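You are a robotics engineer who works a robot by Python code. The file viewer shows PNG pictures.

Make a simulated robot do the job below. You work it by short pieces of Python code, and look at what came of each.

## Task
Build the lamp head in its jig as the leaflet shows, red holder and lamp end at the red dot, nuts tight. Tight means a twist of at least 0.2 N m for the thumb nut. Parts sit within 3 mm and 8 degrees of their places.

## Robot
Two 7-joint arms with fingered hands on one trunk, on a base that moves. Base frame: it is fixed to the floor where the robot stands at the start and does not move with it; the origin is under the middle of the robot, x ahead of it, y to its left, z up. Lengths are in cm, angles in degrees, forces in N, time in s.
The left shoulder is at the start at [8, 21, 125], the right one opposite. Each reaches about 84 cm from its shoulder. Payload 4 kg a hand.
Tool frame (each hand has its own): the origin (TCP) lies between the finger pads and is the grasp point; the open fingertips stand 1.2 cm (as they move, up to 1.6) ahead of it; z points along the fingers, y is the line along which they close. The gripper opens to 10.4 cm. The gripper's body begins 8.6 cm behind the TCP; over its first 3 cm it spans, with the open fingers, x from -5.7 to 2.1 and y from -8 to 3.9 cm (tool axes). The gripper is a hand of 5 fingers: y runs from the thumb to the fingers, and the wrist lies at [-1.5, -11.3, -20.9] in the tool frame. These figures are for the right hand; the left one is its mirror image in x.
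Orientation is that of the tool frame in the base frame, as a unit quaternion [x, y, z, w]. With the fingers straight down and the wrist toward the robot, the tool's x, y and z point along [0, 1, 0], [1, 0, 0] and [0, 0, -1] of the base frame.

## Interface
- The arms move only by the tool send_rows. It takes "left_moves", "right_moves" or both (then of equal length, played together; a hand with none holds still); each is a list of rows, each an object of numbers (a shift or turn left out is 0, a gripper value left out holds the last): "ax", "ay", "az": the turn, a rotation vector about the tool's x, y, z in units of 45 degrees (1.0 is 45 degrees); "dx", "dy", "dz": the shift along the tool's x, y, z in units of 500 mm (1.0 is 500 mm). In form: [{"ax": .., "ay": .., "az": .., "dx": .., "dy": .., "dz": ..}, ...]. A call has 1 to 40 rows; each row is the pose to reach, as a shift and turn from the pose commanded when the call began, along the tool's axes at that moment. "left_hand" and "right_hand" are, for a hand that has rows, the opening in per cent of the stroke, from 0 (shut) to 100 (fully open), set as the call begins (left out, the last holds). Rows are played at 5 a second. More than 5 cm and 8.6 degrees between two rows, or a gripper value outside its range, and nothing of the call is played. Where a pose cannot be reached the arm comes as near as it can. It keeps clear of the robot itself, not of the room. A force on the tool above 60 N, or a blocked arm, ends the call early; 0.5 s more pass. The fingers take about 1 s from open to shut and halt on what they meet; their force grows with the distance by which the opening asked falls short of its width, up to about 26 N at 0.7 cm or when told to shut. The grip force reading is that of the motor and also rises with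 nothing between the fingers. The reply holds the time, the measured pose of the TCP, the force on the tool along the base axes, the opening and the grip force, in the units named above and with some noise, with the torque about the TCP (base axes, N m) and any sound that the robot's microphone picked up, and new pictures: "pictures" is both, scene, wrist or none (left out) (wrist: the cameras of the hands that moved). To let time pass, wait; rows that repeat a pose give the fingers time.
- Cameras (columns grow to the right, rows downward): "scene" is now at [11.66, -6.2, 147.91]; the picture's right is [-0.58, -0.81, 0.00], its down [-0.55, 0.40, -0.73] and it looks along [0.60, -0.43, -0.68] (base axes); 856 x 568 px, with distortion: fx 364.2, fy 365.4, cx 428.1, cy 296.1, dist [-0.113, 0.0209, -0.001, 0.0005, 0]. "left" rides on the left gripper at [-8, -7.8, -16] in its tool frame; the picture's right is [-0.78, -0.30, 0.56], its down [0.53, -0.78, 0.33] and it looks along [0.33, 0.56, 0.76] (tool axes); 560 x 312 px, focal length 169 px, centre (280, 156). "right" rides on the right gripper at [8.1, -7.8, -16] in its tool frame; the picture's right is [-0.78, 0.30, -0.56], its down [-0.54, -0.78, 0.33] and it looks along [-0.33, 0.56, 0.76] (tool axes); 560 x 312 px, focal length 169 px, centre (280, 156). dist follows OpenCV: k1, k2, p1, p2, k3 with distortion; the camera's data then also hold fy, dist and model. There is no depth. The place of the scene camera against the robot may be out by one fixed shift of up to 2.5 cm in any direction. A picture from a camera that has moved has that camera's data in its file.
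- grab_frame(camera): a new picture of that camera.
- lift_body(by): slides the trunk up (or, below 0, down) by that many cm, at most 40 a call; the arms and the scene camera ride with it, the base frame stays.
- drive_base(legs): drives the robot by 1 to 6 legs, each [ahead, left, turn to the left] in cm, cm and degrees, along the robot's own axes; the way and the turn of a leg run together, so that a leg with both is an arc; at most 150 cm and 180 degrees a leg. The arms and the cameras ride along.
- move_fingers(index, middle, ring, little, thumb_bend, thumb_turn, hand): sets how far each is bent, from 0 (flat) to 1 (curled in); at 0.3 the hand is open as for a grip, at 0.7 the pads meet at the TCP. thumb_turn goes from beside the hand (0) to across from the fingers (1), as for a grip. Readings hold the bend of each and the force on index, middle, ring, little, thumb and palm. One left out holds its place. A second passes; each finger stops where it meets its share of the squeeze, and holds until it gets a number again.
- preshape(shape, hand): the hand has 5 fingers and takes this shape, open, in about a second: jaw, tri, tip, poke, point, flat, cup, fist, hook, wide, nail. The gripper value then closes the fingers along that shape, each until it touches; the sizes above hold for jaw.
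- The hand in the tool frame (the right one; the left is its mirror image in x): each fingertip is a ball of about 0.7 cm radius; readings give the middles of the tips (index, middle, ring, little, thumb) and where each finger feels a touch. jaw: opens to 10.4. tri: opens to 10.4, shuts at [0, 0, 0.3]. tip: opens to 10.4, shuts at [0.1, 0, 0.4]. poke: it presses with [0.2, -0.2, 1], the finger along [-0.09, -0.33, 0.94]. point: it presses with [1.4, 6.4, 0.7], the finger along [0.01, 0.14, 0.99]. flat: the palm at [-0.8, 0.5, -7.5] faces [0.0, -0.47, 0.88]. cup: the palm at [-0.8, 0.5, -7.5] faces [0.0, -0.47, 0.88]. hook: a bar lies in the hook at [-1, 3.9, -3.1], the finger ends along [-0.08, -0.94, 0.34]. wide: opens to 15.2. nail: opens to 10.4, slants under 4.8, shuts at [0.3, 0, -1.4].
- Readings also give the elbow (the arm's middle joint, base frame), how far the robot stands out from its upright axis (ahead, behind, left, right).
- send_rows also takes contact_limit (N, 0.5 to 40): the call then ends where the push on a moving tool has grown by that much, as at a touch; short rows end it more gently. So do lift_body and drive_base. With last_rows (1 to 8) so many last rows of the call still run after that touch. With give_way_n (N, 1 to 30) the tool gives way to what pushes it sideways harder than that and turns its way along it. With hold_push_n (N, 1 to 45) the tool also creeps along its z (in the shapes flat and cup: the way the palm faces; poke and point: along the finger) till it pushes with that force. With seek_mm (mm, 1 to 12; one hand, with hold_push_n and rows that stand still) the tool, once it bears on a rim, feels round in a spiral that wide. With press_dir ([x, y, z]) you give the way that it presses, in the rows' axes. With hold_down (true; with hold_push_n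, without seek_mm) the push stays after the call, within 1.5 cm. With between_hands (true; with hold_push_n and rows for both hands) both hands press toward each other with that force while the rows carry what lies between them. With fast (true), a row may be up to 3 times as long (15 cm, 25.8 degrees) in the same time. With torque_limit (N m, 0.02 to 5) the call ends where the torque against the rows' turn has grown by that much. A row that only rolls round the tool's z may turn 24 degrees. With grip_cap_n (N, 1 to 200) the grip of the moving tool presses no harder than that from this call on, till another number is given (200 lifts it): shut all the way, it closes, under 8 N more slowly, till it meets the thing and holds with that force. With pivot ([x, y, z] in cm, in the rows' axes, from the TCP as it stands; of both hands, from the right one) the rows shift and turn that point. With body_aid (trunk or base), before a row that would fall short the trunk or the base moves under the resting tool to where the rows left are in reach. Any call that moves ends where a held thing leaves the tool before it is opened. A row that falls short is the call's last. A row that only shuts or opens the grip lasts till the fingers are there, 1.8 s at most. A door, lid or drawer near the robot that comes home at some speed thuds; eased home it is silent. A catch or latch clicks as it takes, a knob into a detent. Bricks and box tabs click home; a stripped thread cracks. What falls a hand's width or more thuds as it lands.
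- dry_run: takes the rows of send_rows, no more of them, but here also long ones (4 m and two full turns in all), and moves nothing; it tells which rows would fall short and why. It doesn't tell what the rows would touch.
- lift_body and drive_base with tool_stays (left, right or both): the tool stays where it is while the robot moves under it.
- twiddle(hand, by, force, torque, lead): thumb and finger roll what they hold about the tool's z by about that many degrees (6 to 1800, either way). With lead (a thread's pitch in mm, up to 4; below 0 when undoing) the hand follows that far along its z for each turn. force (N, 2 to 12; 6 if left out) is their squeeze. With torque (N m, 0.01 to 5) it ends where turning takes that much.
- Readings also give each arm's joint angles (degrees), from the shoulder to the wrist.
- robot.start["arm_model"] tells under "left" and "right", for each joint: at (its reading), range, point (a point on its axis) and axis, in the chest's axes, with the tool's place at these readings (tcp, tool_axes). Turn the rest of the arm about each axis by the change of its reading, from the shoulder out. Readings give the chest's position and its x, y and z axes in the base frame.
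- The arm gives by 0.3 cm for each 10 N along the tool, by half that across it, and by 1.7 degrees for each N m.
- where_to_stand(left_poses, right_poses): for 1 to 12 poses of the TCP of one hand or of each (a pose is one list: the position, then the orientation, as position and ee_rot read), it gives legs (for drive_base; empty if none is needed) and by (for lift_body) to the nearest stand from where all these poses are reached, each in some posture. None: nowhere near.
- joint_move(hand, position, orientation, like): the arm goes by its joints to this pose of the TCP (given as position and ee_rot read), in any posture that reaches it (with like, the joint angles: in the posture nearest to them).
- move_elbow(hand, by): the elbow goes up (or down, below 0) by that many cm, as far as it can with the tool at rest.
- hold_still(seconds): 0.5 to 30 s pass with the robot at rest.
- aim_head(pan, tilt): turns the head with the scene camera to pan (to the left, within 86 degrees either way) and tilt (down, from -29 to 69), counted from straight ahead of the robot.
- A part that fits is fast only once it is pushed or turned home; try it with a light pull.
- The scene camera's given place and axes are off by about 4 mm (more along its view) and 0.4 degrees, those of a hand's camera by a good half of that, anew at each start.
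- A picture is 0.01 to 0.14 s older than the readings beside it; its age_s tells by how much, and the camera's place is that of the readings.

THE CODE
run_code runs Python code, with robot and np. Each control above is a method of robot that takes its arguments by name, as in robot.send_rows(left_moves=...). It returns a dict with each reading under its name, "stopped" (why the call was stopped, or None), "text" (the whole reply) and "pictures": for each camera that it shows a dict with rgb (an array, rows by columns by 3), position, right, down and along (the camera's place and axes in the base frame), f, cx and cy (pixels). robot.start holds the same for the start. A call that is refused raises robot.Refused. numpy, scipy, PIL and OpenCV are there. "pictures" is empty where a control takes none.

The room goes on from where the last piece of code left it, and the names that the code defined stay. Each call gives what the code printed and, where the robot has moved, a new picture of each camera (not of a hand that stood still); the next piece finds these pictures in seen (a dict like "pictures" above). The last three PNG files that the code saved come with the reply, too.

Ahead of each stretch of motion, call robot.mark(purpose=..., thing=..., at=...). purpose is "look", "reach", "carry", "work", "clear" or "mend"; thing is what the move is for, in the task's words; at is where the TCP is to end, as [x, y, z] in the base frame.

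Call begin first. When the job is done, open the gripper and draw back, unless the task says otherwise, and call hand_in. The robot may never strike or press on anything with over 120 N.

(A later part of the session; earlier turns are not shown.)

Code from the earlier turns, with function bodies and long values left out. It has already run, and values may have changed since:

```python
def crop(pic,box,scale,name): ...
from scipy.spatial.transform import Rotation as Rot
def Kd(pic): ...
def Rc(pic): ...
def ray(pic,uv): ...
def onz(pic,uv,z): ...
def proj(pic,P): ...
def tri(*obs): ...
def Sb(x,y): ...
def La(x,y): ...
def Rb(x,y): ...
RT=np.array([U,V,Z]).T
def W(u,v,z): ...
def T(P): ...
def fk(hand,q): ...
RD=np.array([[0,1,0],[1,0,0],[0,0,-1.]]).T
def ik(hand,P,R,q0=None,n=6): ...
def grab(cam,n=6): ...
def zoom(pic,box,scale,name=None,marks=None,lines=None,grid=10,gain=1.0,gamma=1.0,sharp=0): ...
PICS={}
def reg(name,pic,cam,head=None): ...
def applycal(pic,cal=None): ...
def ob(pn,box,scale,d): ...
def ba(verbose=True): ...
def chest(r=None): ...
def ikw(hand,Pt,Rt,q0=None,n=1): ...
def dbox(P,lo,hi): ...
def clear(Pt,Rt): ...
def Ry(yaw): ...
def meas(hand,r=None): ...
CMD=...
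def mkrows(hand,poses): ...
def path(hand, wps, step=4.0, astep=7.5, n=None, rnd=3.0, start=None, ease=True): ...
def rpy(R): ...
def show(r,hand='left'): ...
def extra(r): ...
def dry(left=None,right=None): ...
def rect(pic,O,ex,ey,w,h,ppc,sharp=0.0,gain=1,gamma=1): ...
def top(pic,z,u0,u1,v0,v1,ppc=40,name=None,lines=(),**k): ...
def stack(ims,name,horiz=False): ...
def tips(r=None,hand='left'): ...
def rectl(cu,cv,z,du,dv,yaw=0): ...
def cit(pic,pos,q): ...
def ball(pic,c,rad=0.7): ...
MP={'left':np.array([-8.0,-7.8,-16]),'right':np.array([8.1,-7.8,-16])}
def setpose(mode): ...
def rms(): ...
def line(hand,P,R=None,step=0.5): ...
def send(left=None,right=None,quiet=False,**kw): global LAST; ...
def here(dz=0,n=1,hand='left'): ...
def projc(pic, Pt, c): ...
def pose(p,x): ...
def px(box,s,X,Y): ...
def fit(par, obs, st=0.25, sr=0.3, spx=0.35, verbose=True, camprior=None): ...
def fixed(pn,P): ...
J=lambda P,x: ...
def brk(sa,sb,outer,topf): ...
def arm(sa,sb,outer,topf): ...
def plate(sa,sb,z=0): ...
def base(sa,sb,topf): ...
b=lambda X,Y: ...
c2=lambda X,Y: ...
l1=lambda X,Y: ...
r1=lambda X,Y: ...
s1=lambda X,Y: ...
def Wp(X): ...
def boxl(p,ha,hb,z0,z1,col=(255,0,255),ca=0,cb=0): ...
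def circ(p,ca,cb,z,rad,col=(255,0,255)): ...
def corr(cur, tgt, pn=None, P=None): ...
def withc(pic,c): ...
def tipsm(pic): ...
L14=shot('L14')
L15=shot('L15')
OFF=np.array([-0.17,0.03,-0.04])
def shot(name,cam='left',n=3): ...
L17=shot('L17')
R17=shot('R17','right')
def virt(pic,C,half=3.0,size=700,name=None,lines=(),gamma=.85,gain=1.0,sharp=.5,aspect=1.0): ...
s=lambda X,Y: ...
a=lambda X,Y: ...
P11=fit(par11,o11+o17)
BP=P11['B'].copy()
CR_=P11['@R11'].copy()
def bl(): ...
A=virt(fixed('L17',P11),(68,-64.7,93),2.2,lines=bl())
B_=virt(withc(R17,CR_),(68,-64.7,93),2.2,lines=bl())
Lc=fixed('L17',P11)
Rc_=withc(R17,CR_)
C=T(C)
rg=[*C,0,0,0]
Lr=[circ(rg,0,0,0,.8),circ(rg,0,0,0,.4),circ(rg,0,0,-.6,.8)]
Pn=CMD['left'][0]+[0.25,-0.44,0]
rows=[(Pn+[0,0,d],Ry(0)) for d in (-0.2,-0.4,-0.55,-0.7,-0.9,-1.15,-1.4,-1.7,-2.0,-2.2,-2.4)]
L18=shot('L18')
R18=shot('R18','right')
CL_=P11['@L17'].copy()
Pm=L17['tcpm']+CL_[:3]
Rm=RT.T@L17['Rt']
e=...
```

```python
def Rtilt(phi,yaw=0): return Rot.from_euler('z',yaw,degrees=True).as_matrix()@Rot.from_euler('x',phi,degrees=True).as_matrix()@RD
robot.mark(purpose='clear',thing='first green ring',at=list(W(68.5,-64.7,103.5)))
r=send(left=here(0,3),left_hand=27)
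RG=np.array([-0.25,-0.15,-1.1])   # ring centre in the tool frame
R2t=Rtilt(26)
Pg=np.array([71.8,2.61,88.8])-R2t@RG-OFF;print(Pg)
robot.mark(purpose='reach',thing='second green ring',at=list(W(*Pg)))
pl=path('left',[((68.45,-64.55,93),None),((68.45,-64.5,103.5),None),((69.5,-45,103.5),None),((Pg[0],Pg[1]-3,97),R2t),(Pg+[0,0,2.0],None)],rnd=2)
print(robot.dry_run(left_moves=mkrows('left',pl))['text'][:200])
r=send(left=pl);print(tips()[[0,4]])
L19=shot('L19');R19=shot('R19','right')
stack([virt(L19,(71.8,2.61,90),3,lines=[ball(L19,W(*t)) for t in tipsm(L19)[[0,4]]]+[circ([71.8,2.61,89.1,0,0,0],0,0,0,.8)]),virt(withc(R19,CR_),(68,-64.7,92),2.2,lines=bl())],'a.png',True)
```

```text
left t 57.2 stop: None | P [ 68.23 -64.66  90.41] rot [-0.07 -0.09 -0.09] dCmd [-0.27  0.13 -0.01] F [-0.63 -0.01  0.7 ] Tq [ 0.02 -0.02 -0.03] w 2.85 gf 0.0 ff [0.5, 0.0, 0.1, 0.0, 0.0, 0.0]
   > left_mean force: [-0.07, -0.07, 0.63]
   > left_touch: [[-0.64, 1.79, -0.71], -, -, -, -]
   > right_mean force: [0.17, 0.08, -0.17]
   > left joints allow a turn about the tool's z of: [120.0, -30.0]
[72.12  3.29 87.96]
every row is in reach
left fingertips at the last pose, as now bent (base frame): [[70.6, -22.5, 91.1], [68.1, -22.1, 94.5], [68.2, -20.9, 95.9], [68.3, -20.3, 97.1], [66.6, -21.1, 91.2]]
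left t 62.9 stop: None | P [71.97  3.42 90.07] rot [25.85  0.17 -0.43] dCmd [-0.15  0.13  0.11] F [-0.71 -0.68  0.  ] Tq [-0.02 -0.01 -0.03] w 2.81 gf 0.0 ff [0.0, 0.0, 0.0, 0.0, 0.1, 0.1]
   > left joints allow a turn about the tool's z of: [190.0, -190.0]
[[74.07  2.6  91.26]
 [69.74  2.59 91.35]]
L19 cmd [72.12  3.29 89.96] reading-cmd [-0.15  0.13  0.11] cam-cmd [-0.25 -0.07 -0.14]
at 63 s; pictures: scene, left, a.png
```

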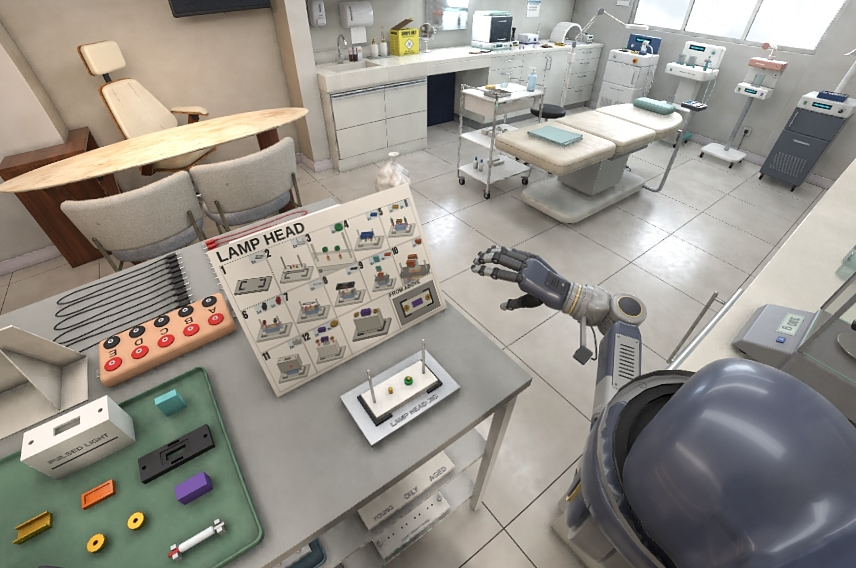

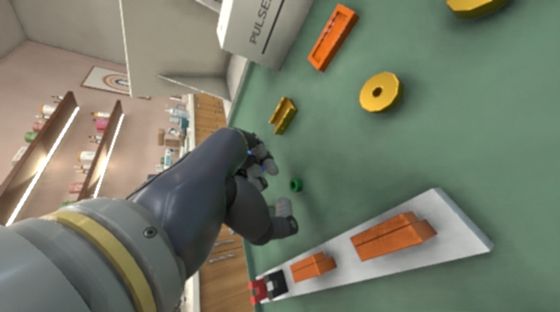

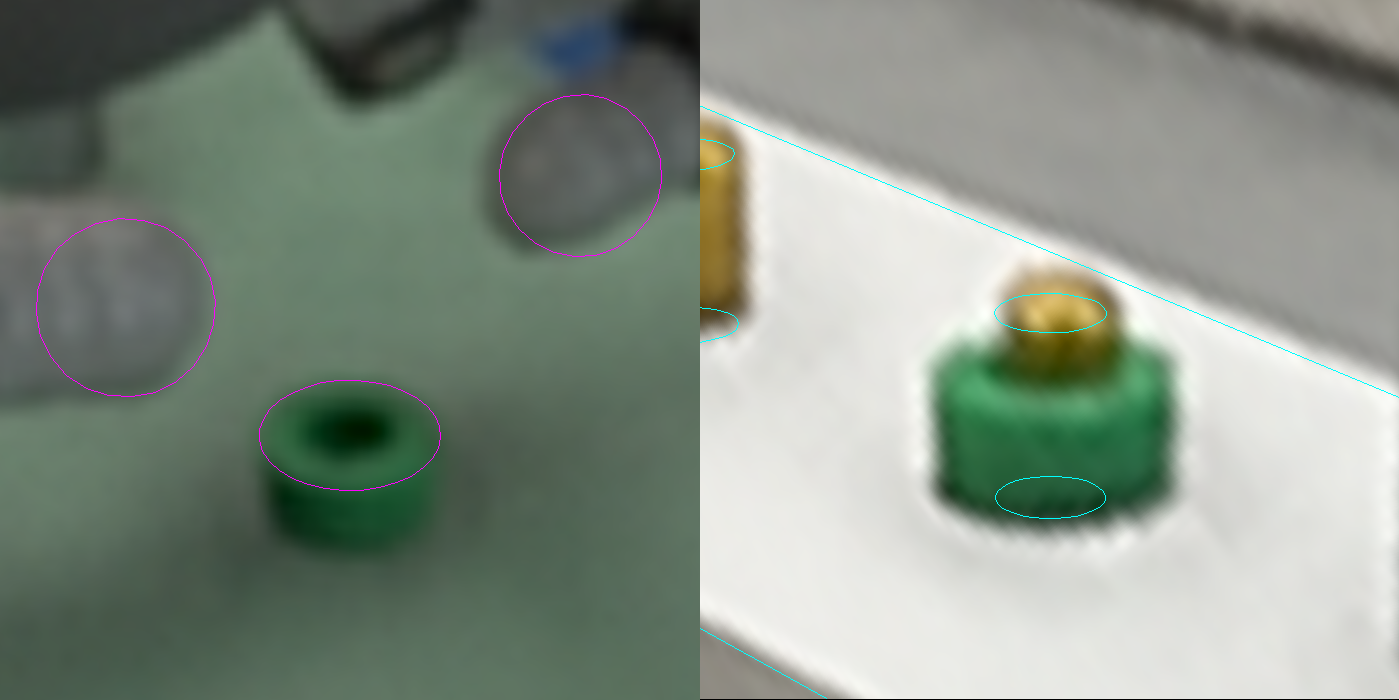

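```python
def down(): return [float(x) for x in CMD['left'][1].T@np.array([0,0,-1.])]
Pg2=Pg+[-0.03,0.05,0]
r=send(left=[(Pg2+[0,0,d],R2t) for d in(1.3,0.7,0.3,0.1,-0.05,-0.2,-0.35,-0.5)],contact_limit=2.0);print(tips()[[0,4]])
L20=shot('L20')
r=send(left=here(0,6),hold_push_n=3,press_dir=down(),left_hand=0,grip_cap_n=5);print(r['left_fingertips'])
L21=shot('L21')
stack([virt(pc,(71.8,2.61,89.2),2.5,lines=[ball(pc,W(*t)) for t in tipsm(pc)[[0,4]]]) for pc in(L20,L21)],'a.png',True)
```

```text
left t 64.9 stop: stopped in row 7 (left hand): the force on the tool changed by as much as was asked; the commanded pose now lies on the row's line, as far along as the tool got | P [71.99  3.47 87.98] rot [25.69  0.15 -0.18] dCmd [-0.1   0.13 -0.  ] F [-0.43  0.91  0.9 ] Tq [-0.   -0.05  0.01] w 2.81 gf 0.1 ff [1.0, 0.1, 0.0, 0.0, 0.1, 0.0]
   > left_touch: [[-0.66, 1.62, -0.59], -, -, -, -]
   > left joints allow a turn about the tool's z of: [180.0, -180.0]
   > stopped in row 7 (left hand): the force on the tool changed by as much as was asked; the commanded pose now lies on the row's line, as far along as the tool got
[[74.1   2.67 89.18]
 [69.77  2.63 89.26]]
L20 cmd [72.09  3.34 87.98] reading-cmd [-0.1   0.13 -0.  ] cam-cmd [-0.25  0.12  0.17]
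left t 67.2 stop: None | P [72.01  3.51 88.  ] rot [25.69  0.15 -0.18] dCmd [-0.08  0.17  0.  ] F [0.15 0.16 2.2 ] Tq [-0.03  0.01  0.01] w 1.02 gf 5.4 ff [5.9, 0.0, 0.0, 0.0, 4.1, 0.0]
   > left_mean force: [0.79, 0.76, 2.71]
   > left_touch: [[-0.63, 0.7, -1.25], -, -, -, [-0.5, -0.87, -1.5]]
   > right_mean force: [0.26, -0.19, -0.03]
   > left joints allow a turn about the tool's z of: [180.0, -180.0]
[[-0.33, 1.08, -1.4], [0.97, -0.36, -5.65], [2.49, -0.6, -6.44], [3.67, -0.52, -6.87], [-0.2, -1.4, -1.47]]
L21 cmd [72.09  3.34 88.  ] reading-cmd [-0.08  0.17  0.  ] cam-cmd [-0.23  0.16  0.17]
at 67 s; pictures: scene, left, a.png
```

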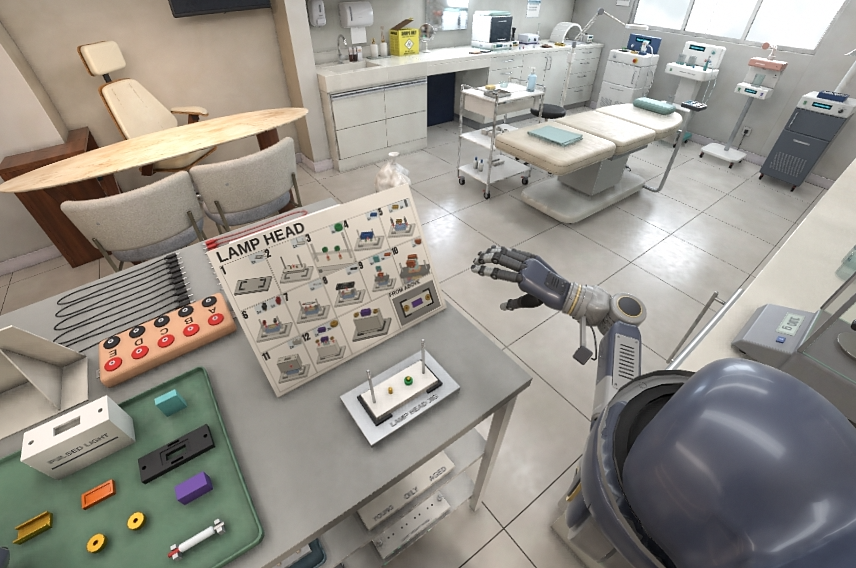

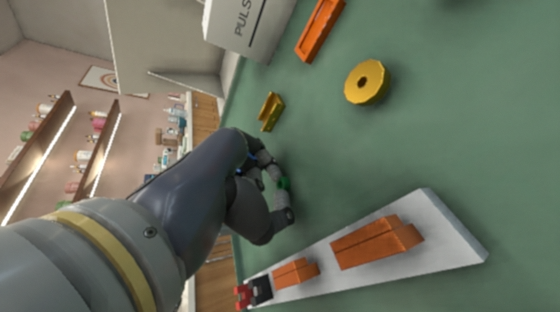

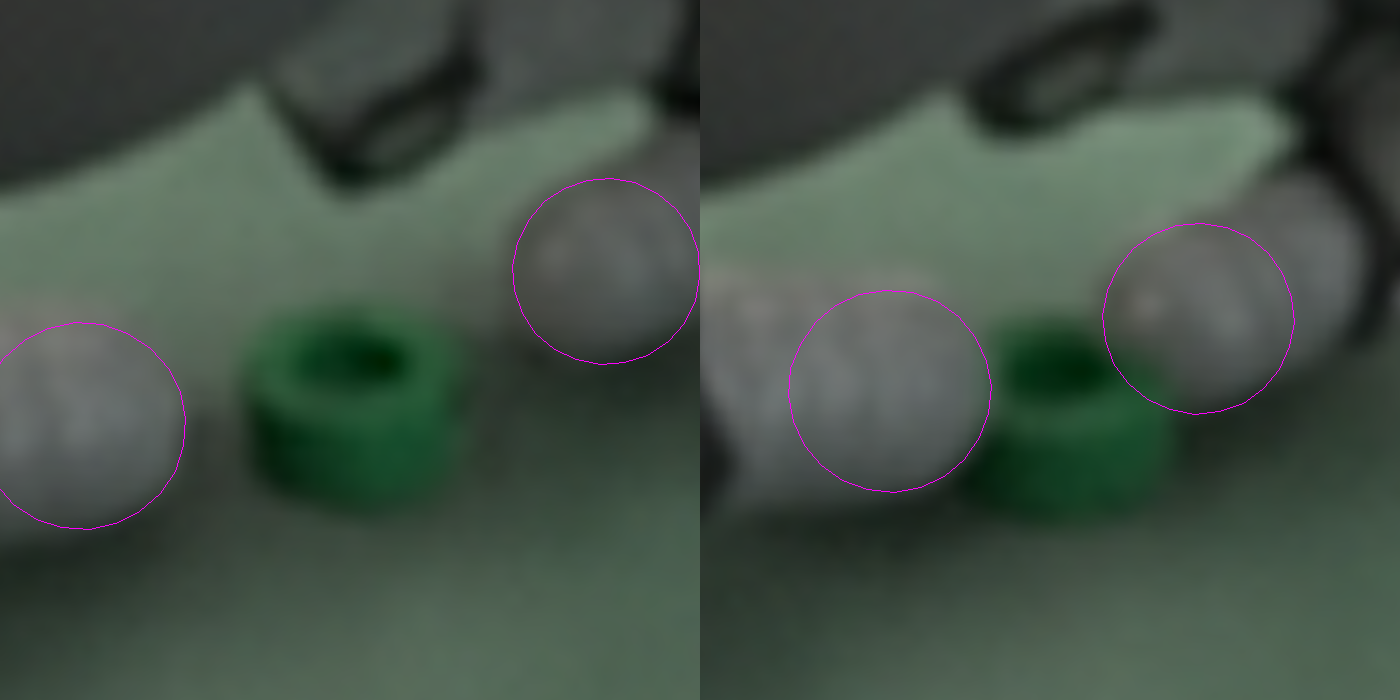

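```python
robot.mark(purpose='carry',thing='second green ring',at=list(W(68.5,-60.15,90.7)))
P0=CMD['left'][0].copy()
pl=[(P0+[0,0,d],R2t) for d in(0.6,1.4,2.4)]
pl+=path('left',[(P0+[0,0,6],None),((69,-45,103.5),None),((68.51,-60.15,103.5),None),((68.51,-60.15,98),None)],rnd=2,start=pl[-1])
print(robot.dry_run(left_moves=mkrows('left',pl+[(np.array([68.51,-60.15,90.5]),R2t)]))['text'][:100])
r=send(left=pl)
r=send(left=line('left',(68.51,-60.15,92.5),step=.9),contact_limit=2.5)
L22=shot('L22');R22=shot('R22','right')
Lc=withc(L22,CL_);Rc_=withc(R22,CR_)
A=virt(Lc,(68,-60.7,93),2.2,lines=bl());B_=virt(Rc_,(68,-60.7,93),2.2,lines=bl());stack([A,B_],'a.png',True)
```

```text
every row is in reach
left fingertips at the last pose, as now bent (base frame): [[44.8, -80.8, 91.
left t 68.4 stop: stopped in row 5 (left hand): the held thing left the tool; the commanded pose is now the measured one | P [71.96  3.53 90.49] rot [25.74  0.24 -0.34] dCmd [-0.13  0.2   0.  ] F [ 0.29 -0.22  0.2 ] Tq [ 0.03 -0.01  0.02] w 0.01 gf 1.8 ff [0.0, 0.0, 0.1, 0.0, 0.0, 0.0]
   > left joints allow a turn about the tool's z of: [180.0, -190.0]
   > stopped in row 5 (left hand): the held thing left the tool; the commanded pose is now the measured one
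Traceback (most recent call last):
  File "code48", line 8, in <module>
    r=send(left=line('left',(68.51,-60.15,92.5),step=.9),contact_limit=2.5)
  File "code28", line 8, in send
    r=robot.send_rows(**a,**kw);LAST=r
Refused: the rows must be a list of 1 to 40 entries
at 68 s; pictures: scene, left
```

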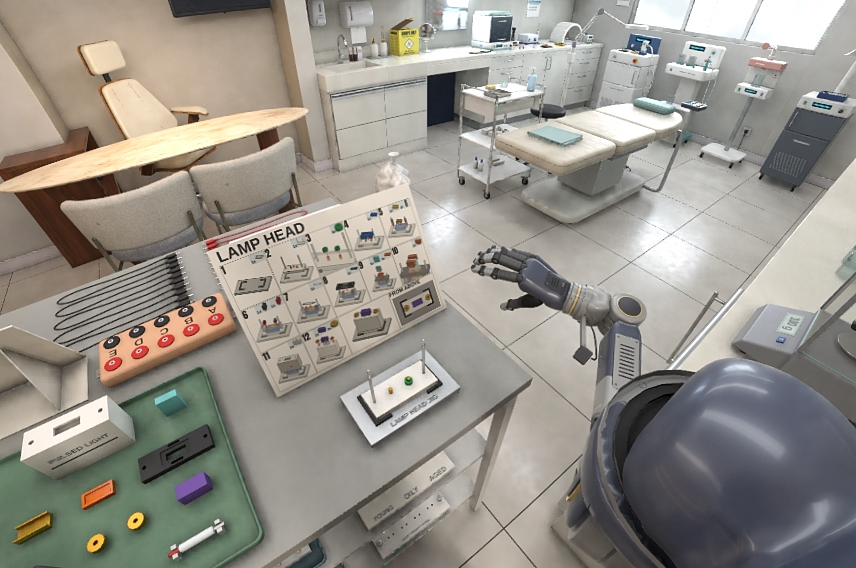

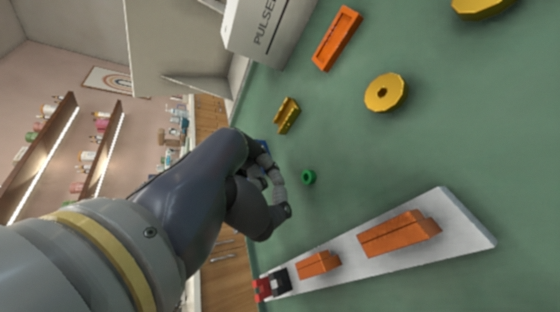

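```python
CMD['left']=meas('left')
L22=shot('L22')
L22['tcpm']=(T(L22['tcp'])+T(L22['given']-L22['Rt']@MP['left']))/2
print(L22['tips'])
top(L22,89.12,69,76,-2,5,110,'a.png')
stack([virt(pc,(71.8,2.61,89.2),1.8,lines=[ball(pc,W(*t)) for t in tipsm(pc)[[0,4]]]+[circ([71.8,2.61,89.12,0,0,0],0,0,0,.8,(0,255,255)),circ([71.8,2.61,88.49,0,0,0],0,0,0,.8,(0,255,255))],gamma=.6) for pc in(L20,L21)],'b.png',True)
for pc in (L14,L15,L20,L21): print(pc['tcpm'],tipsm(pc)[[0,4]].ravel())
```

```text
L22 cmd [71.96  3.53 90.49] reading-cmd [0. 0. 0.] cam-cmd [-0.18 -0.06 -0.06]
[[-0.42  0.46 -1.34]
 [ 0.75 -0.38 -4.79]
 [ 2.51 -0.68 -5.51]
 [ 3.6  -0.83 -6.24]
 [-0.24 -0.71 -1.45]]
[71.97 -2.33 87.85] [74.14 -2.51 89.29 69.8  -2.58 89.35]
[72.07 -2.17 87.68] [73.3  -2.63 89.11 70.63 -2.43 89.3 ]
[71.92  3.42 88.  ] [74.02  2.6  89.2  69.69  2.58 89.28]
[71.93  3.43 88.02] [73.01  2.52 89.14 70.53  2.62 89.26]
at 68 s; pictures: a.png, b.png
```

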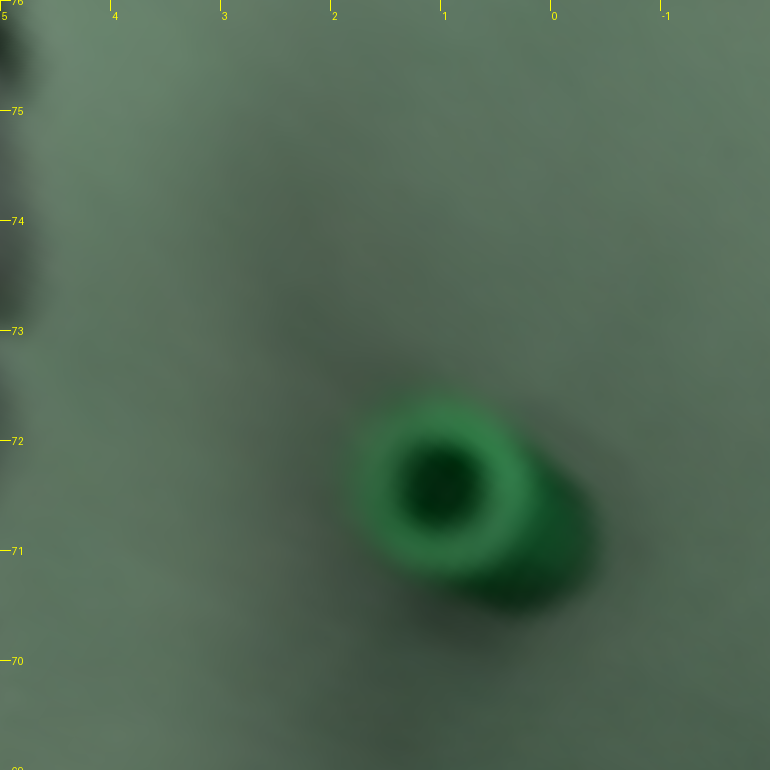

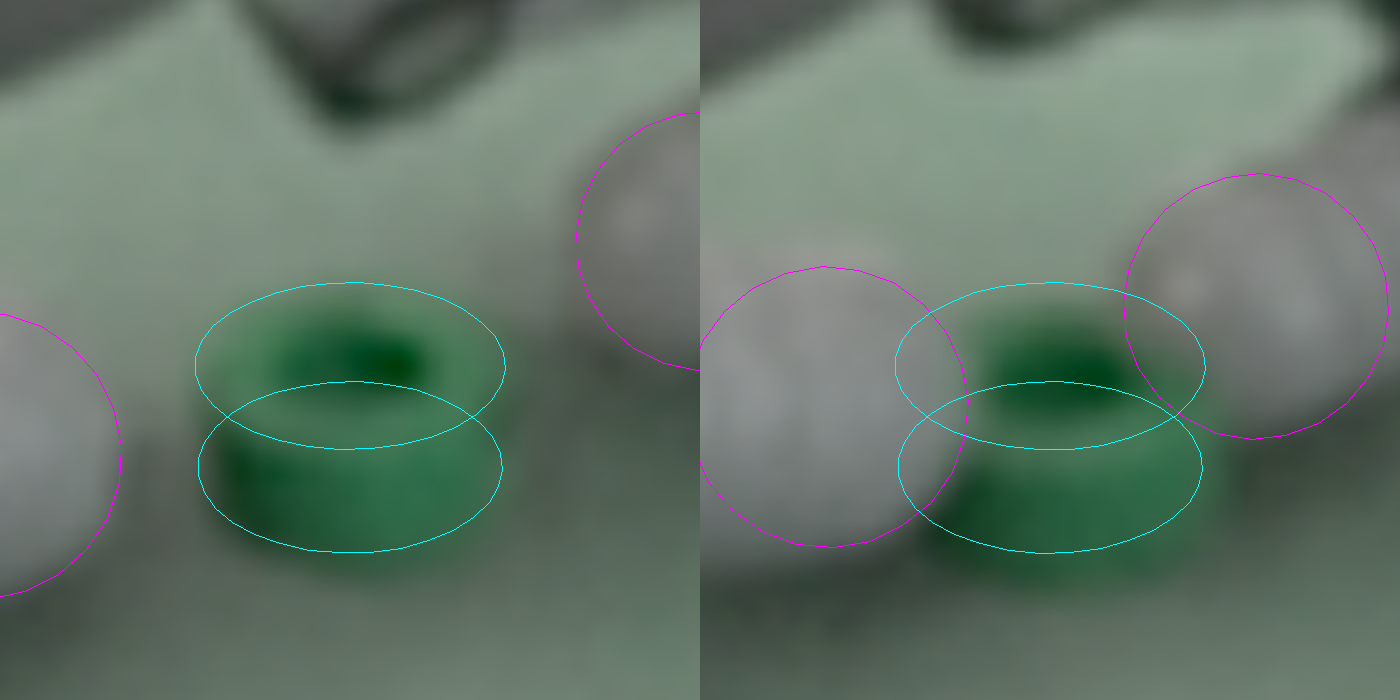

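```python
robot.mark(purpose='mend',thing='second green ring',at=list(W(71.96,1.45,88.0)))
r=send(left=[(np.array(q),R2t) for q in [(71.96,3.0,90.3),(71.96,2.2,90.0),(71.96,1.6,89.6),(71.96,1.45,89.2),(71.96,1.45,88.7),(71.96,1.45,88.35)]],left_hand=27)
L23=shot('L23');print(tipsm(L23)[[0,4]],L23['tips'][[0,4]])
top(L23,89.12,69.5,74,-1.5,3.5,140,'a.png')
```

```text
left t 70.1 stop: None | P [72.02  1.5  88.44] rot [26.24 -0.09 -0.21] dCmd [0.06 0.05 0.09] F [ 0.79 -0.14 -0.9 ] Tq [-0.01 -0.01  0.05] w 2.72 gf 0.0 ff [0.0, 0.0, 0.0, 0.0, 0.0, 0.0]
   > left joints allow a turn about the tool's z of: [190.0, -190.0]
L23 cmd [71.96  1.45 88.35] reading-cmd [0.06 0.05 0.09] cam-cmd [-0.05 -0.23 -0.08]
[[74.08  0.64 89.4 ]
 [69.73  0.6  89.54]] [[-0.22  2.21 -1.3 ]
 [-0.21 -2.14 -1.45]]
at 70 s; pictures: scene, left, a.png
```

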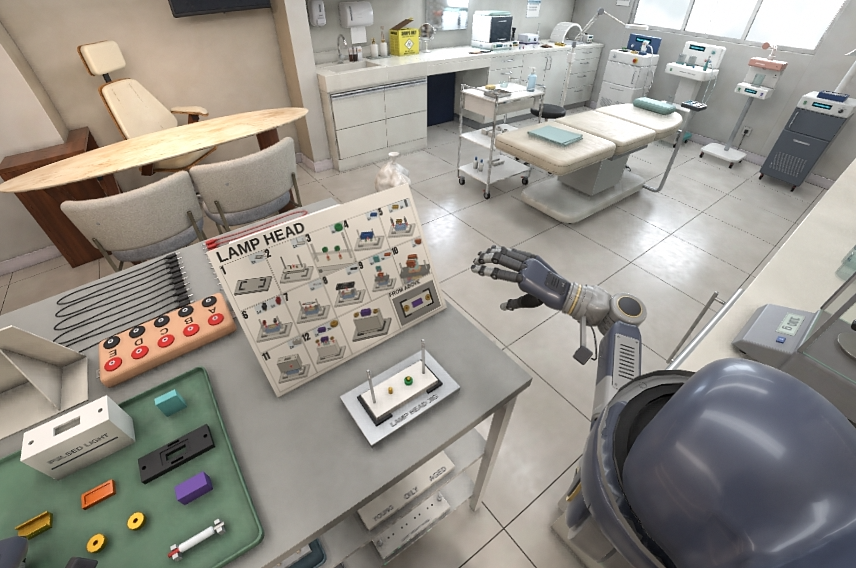

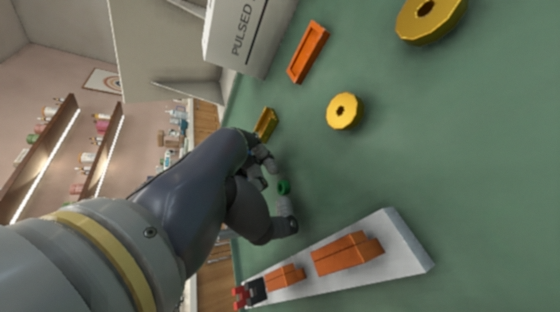

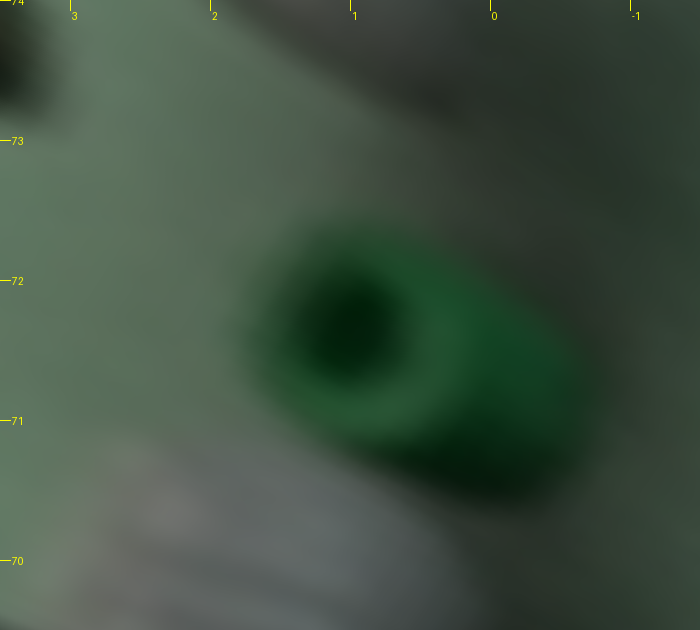

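```python
r=send(left=[(np.array([71.87,1.52,z]),R2t) for z in(88.2,88.05,87.9,87.75,87.6)],contact_limit=2.0)
L24=shot('L24')
r=send(left=here(0,6),hold_push_n=3,press_dir=down(),left_hand=0,grip_cap_n=4.5);print(r['left_fingertips'])
L25=shot('L25')
stack([zoom(pc,(260,160,305,210),14,gamma=.6) for pc in(L24,L25)],'a.png',True)
stack([zoom(pc,(260,160,305,210),14,gamma=.6) for pc in(L20,L21)],'b.png',True)
```

```text
left t 71.5 stop: stopped in row 4 (left hand): the force on the tool changed by as much as was asked; the commanded pose now lies on the row's line, as far along as the tool got | P [71.81  1.54 88.11] rot [26.24 -0.09 -0.37] dCmd [-0.06  0.02 -0.  ] F [ 1.02 -0.17  1.1 ] Tq [-0.02 -0.02 -0.01] w 2.77 gf 0.0 ff [0.0, 0.0, 0.1, 0.1, 0.0, 0.1]
   > left joints allow a turn about the tool's z of: [190.0, -190.0]
   > stopped in row 4 (left hand): the force on the tool changed by as much as was asked; the commanded pose now lies on the row's line, as far along as the tool got
L24 cmd [71.87  1.52 88.11] reading-cmd [-0.06  0.02 -0.  ] cam-cmd [-0.01 -0.24  0.04]
left t 73.8 stop: None | P [71.78  1.54 88.11] rot [26.33 -0.16 -0.21] dCmd [-0.09  0.02  0.  ] F [-0.05  1.04  3.1 ] Tq [-0.06 -0.   -0.03] w 1.06 gf 4.2 ff [6.7, 0.0, 0.0, 0.1, 5.3, 0.0]
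   > left_mean force: [0.07, 0.13, 2.75]
   > left_touch: [[-0.4, 0.67, -0.95], -, -, -, [-0.2, -0.92, -1.24]]
   > right_mean force: [0.07, -0.01, -0.21]
   > left joints allow a turn about the tool's z of: [190.0, -190.0]
[[-0.41, 1.19, -1.44], [0.77, -0.28, -5.38], [2.44, -0.58, -6.28], [3.69, -0.53, -6.83], [-0.24, -1.4, -1.49]]
L25 cmd [71.87  1.52 88.11] reading-cmd [-0.09  0.02  0.  ] cam-cmd [-0.04 -0.23  0.04]
at 74 s; pictures: scene, left, a.png, b.png
```

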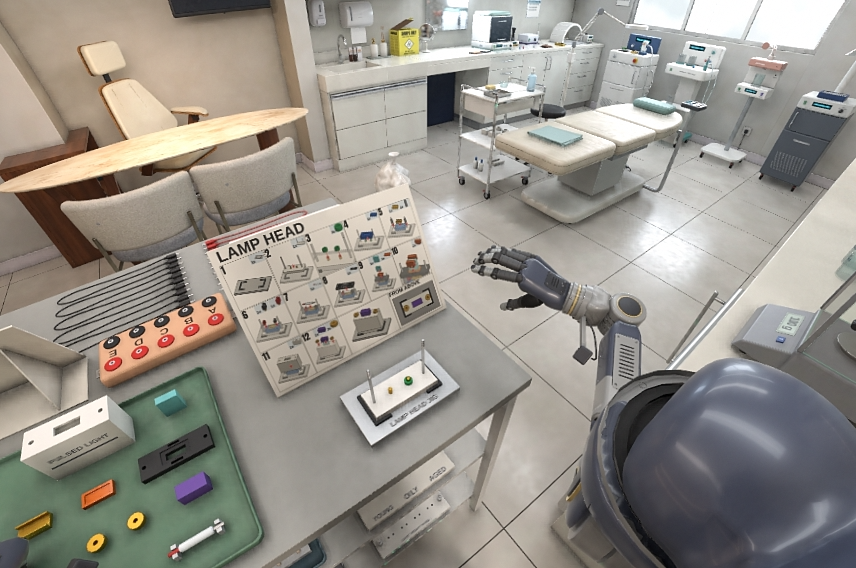

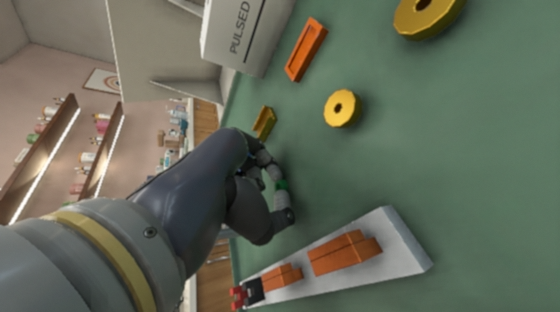

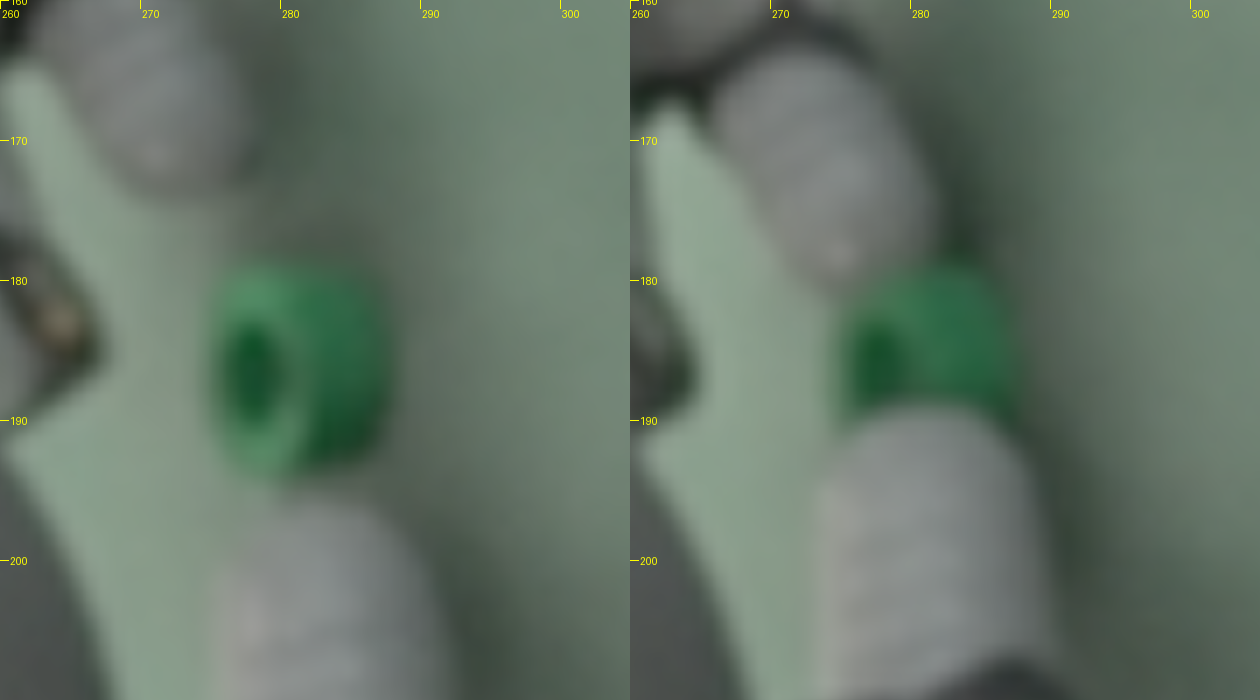

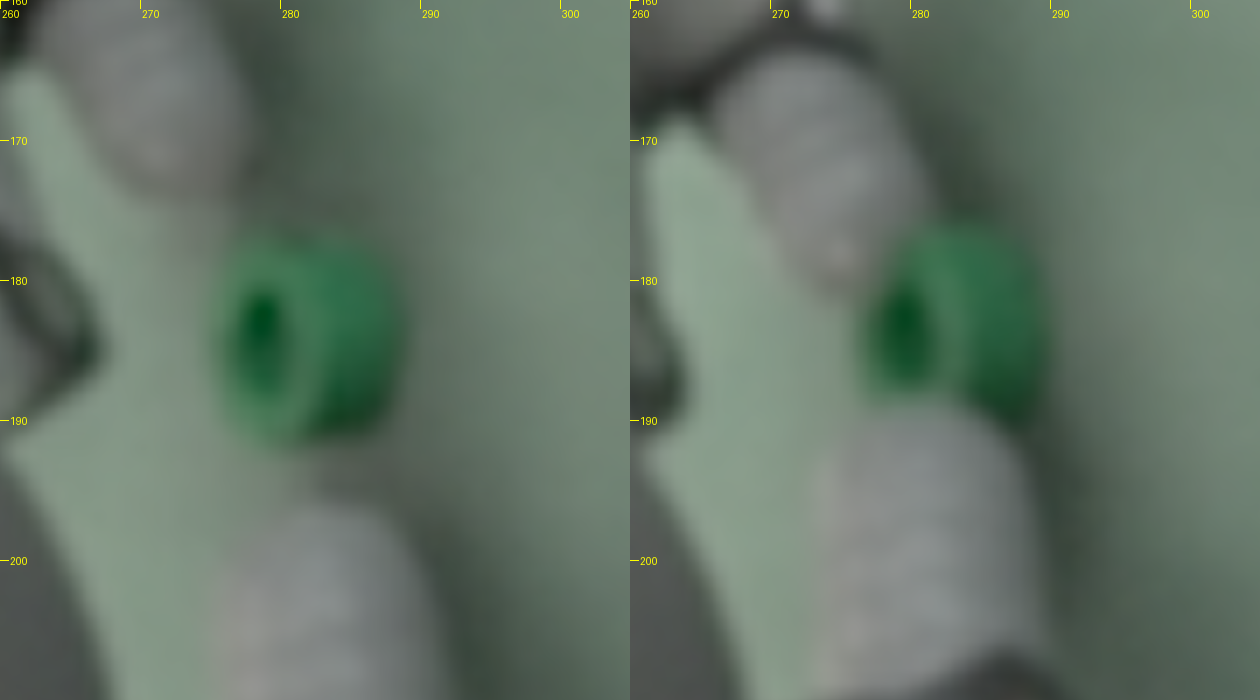

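```python
robot.mark(purpose='carry',thing='second green ring',at=list(W(68.4,-60.3,90.7)))
P0=CMD['left'][0].copy()
pl=[(P0+[0,0,d],R2t) for d in(0.5,1.2,2.2)]
tx,ty=68.42,-60.28
pl+=path('left',[(P0+[0,0,6],None),((69,-45,103.5),None),((tx,ty,103.5),None),((tx,ty,98),None)],rnd=2,start=pl[-1])
r=send(left=pl)
if not r['stopped']:
    r=send(left=line('left',(tx,ty,92.6),step=.9),contact_limit=2.5)
    L26=shot('L26');R26=shot('R26','right')
    Lc=withc(L26,CL_);Rc_=withc(R26,CR_)
    A=virt(Lc,(68,-60.7,93),2.2,lines=bl());B_=virt(Rc_,(68,-60.7,93),2.2,lines=bl());stack([A,B_],'a.png',True)
    virt(Rc_,(68,-62,97),9,900,'b.png',gamma=.6)
```

```text
left t 79.7 stop: None | P [ 68.48 -60.38  97.82] rot [26.14 -0.02  0.05] dCmd [ 0.06 -0.1  -0.18] F [0.38 0.13 0.3 ] Tq [ 0.01  0.   -0.01] w 0.9 gf 3.1 ff [3.9, 0.0, 0.0, 0.0, 3.7, 0.0]
   > left_touch: [[-0.25, 0.59, -0.89], -, -, -, [-0.33, -0.9, -1.12]]
   > left joints allow a turn about the tool's z of: [110.0, -20.0]
left t 82.2 stop: None | P [ 68.55 -60.3   92.37] rot [26.36  0.1   0.05] dCmd [ 0.13 -0.02 -0.23] F [-0.36  0.4   1.3 ] Tq [ 0.02  0.02 -0.01] w 0.91 gf 2.6 ff [4.3, 0.0, 0.0, 0.1, 4.4, 0.0]
   > left_touch: [[-0.27, 0.6, -0.91], -, -, -, [-0.27, -0.84, -1.03]]
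   > left joints allow a turn about the tool's z of: [100.0, -10.0]
L26 cmd [ 68.42 -60.28  92.6 ] reading-cmd [ 0.13 -0.02 -0.23] cam-cmd [-0.02 -0.18 -0.38]
at 82 s; pictures: scene, left, a.png, b.png
```

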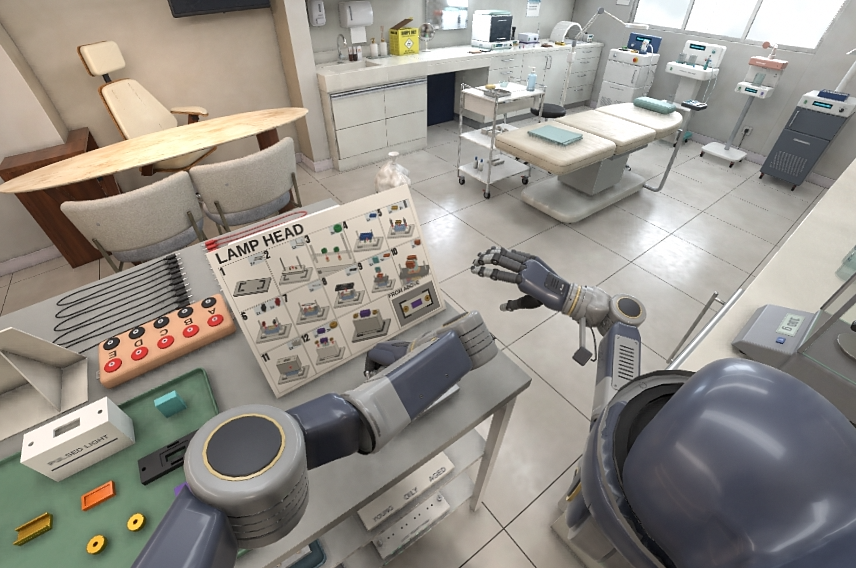

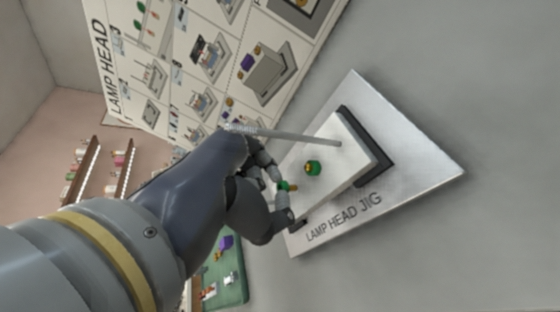

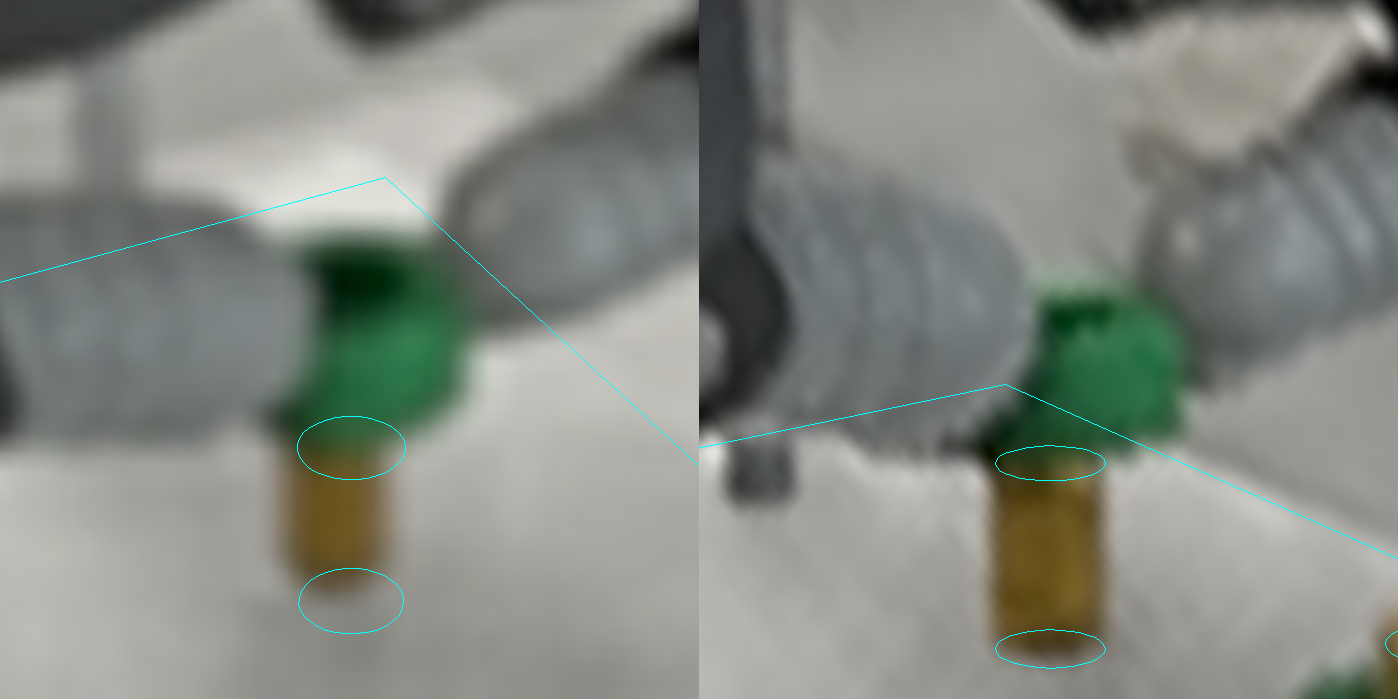

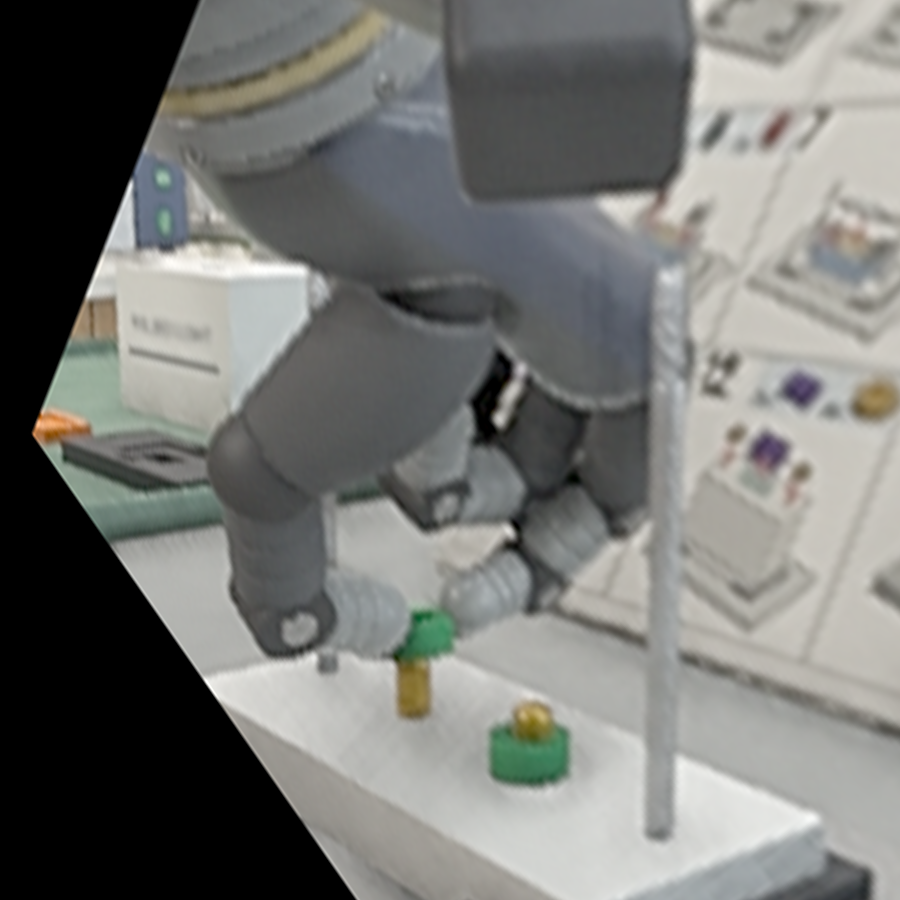

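```python
nb,e1=tri((Lc,A.back(335,566)),(Rc_,B_.back(350,642)))
Lc2=dict(Lc);o,v=ray(Lc,A.back(335,566));tgt=W(*pose(BP,[0,2,1.6]));Lc2['position']=Lc['position']+(tgt-(o+v*((tgt-o)@v)))
C,e=tri((Lc2,A.back(348,283)),(Rc_,B_.back(362,315)));C=T(C);print(C,e,'nipple',pose(BP,[0,2,2.9]))
rg=[*C,0,0,0];Lr=[circ(rg,0,0,0,.8),circ(rg,0,0,0,.4),circ(rg,0,0,-.68,.8)]
stack([virt(Lc2,(68,-60.7,93),2.2,lines=bl()+Lr),virt(Rc_,(68,-60.7,93),2.2,lines=bl()+Lr)],'a.png',True)
```

```text
[ 68.09 -60.72  93.22] [0.01, 0.01] nipple [ 68.01 -60.71  92.3 ]
at 82 s; pictures: a.png
```

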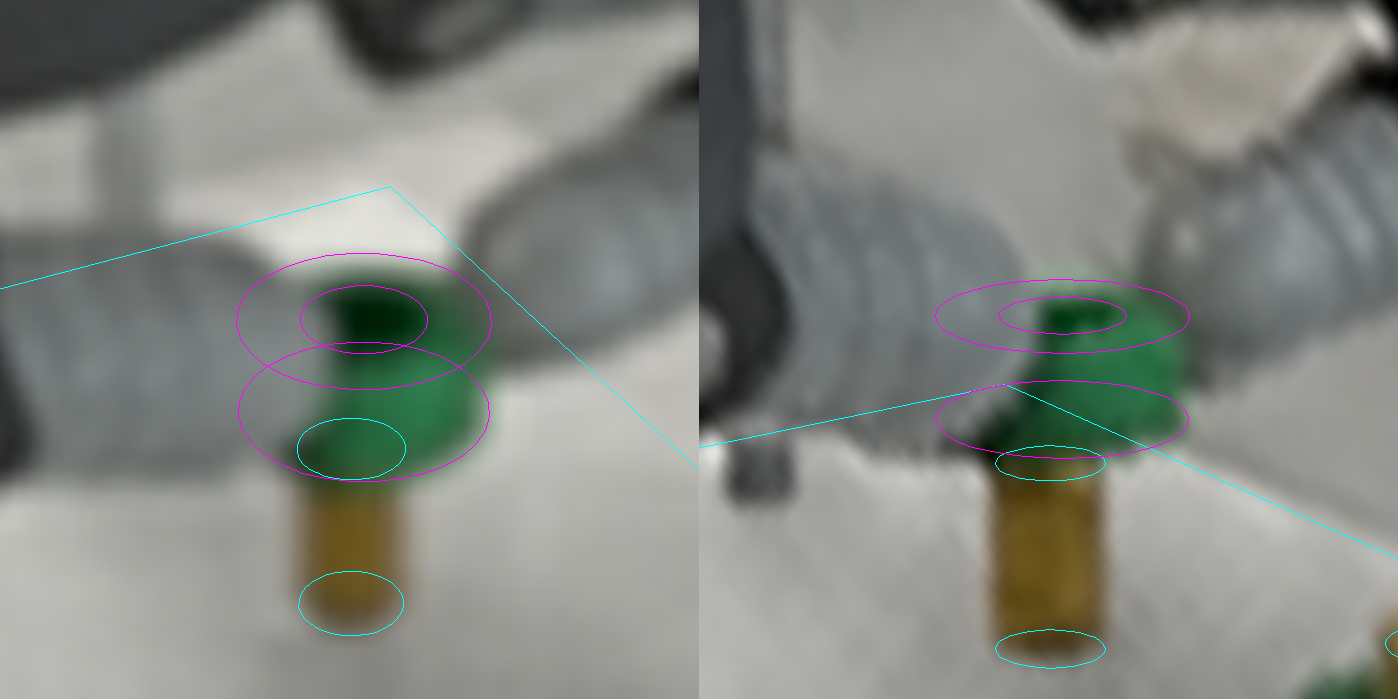

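```python
Pn=CMD['left'][0]+[-0.06,0.01,0]
r=send(left=[(Pn+[0,0,d],R2t) for d in (-0.1,-0.3,-0.5,-0.75,-1.0,-1.2,-1.4)],contact_limit=2.2)
L27=shot('L27');R27=shot('R27','right')
stack([virt(withc(L27,CL_),(68,-60.7,92),2.2),virt(withc(R27,CR_),(68,-60.7,92),2.2,lines=bl())],'a.png',True)
```

```text
left t 83.6 stop: stopped in row 5 (left hand): the force on the tool changed by as much as was asked; the commanded pose now lies on the row's line, as far along as the tool got | P [ 68.35 -60.35  91.71] rot [26.19  0.07  0.14] dCmd [-0.01 -0.08 -0.  ] F [-0.35 -1.4   1.5 ] Tq [0.   0.   0.03] w 0.91 gf 2.8 ff [4.1, 0.1, 0.0, 0.0, 4.4, 0.1]
   > left_touch: [[-0.2, 0.61, -0.88], -, -, -, [-0.34, -0.85, -1.01]]
   > left joints allow a turn about the tool's z of: [100.0, -10.0]
   > stopped in row 5 (left hand): the force on the tool changed by as much as was asked; the commanded pose now lies on the row's line, as far along as the tool got
L27 cmd [ 68.36 -60.27  91.71] reading-cmd [-0.01 -0.08 -0.  ] cam-cmd [-0.11 -0.12  0.06]
at 84 s; pictures: scene, left, a.png
```

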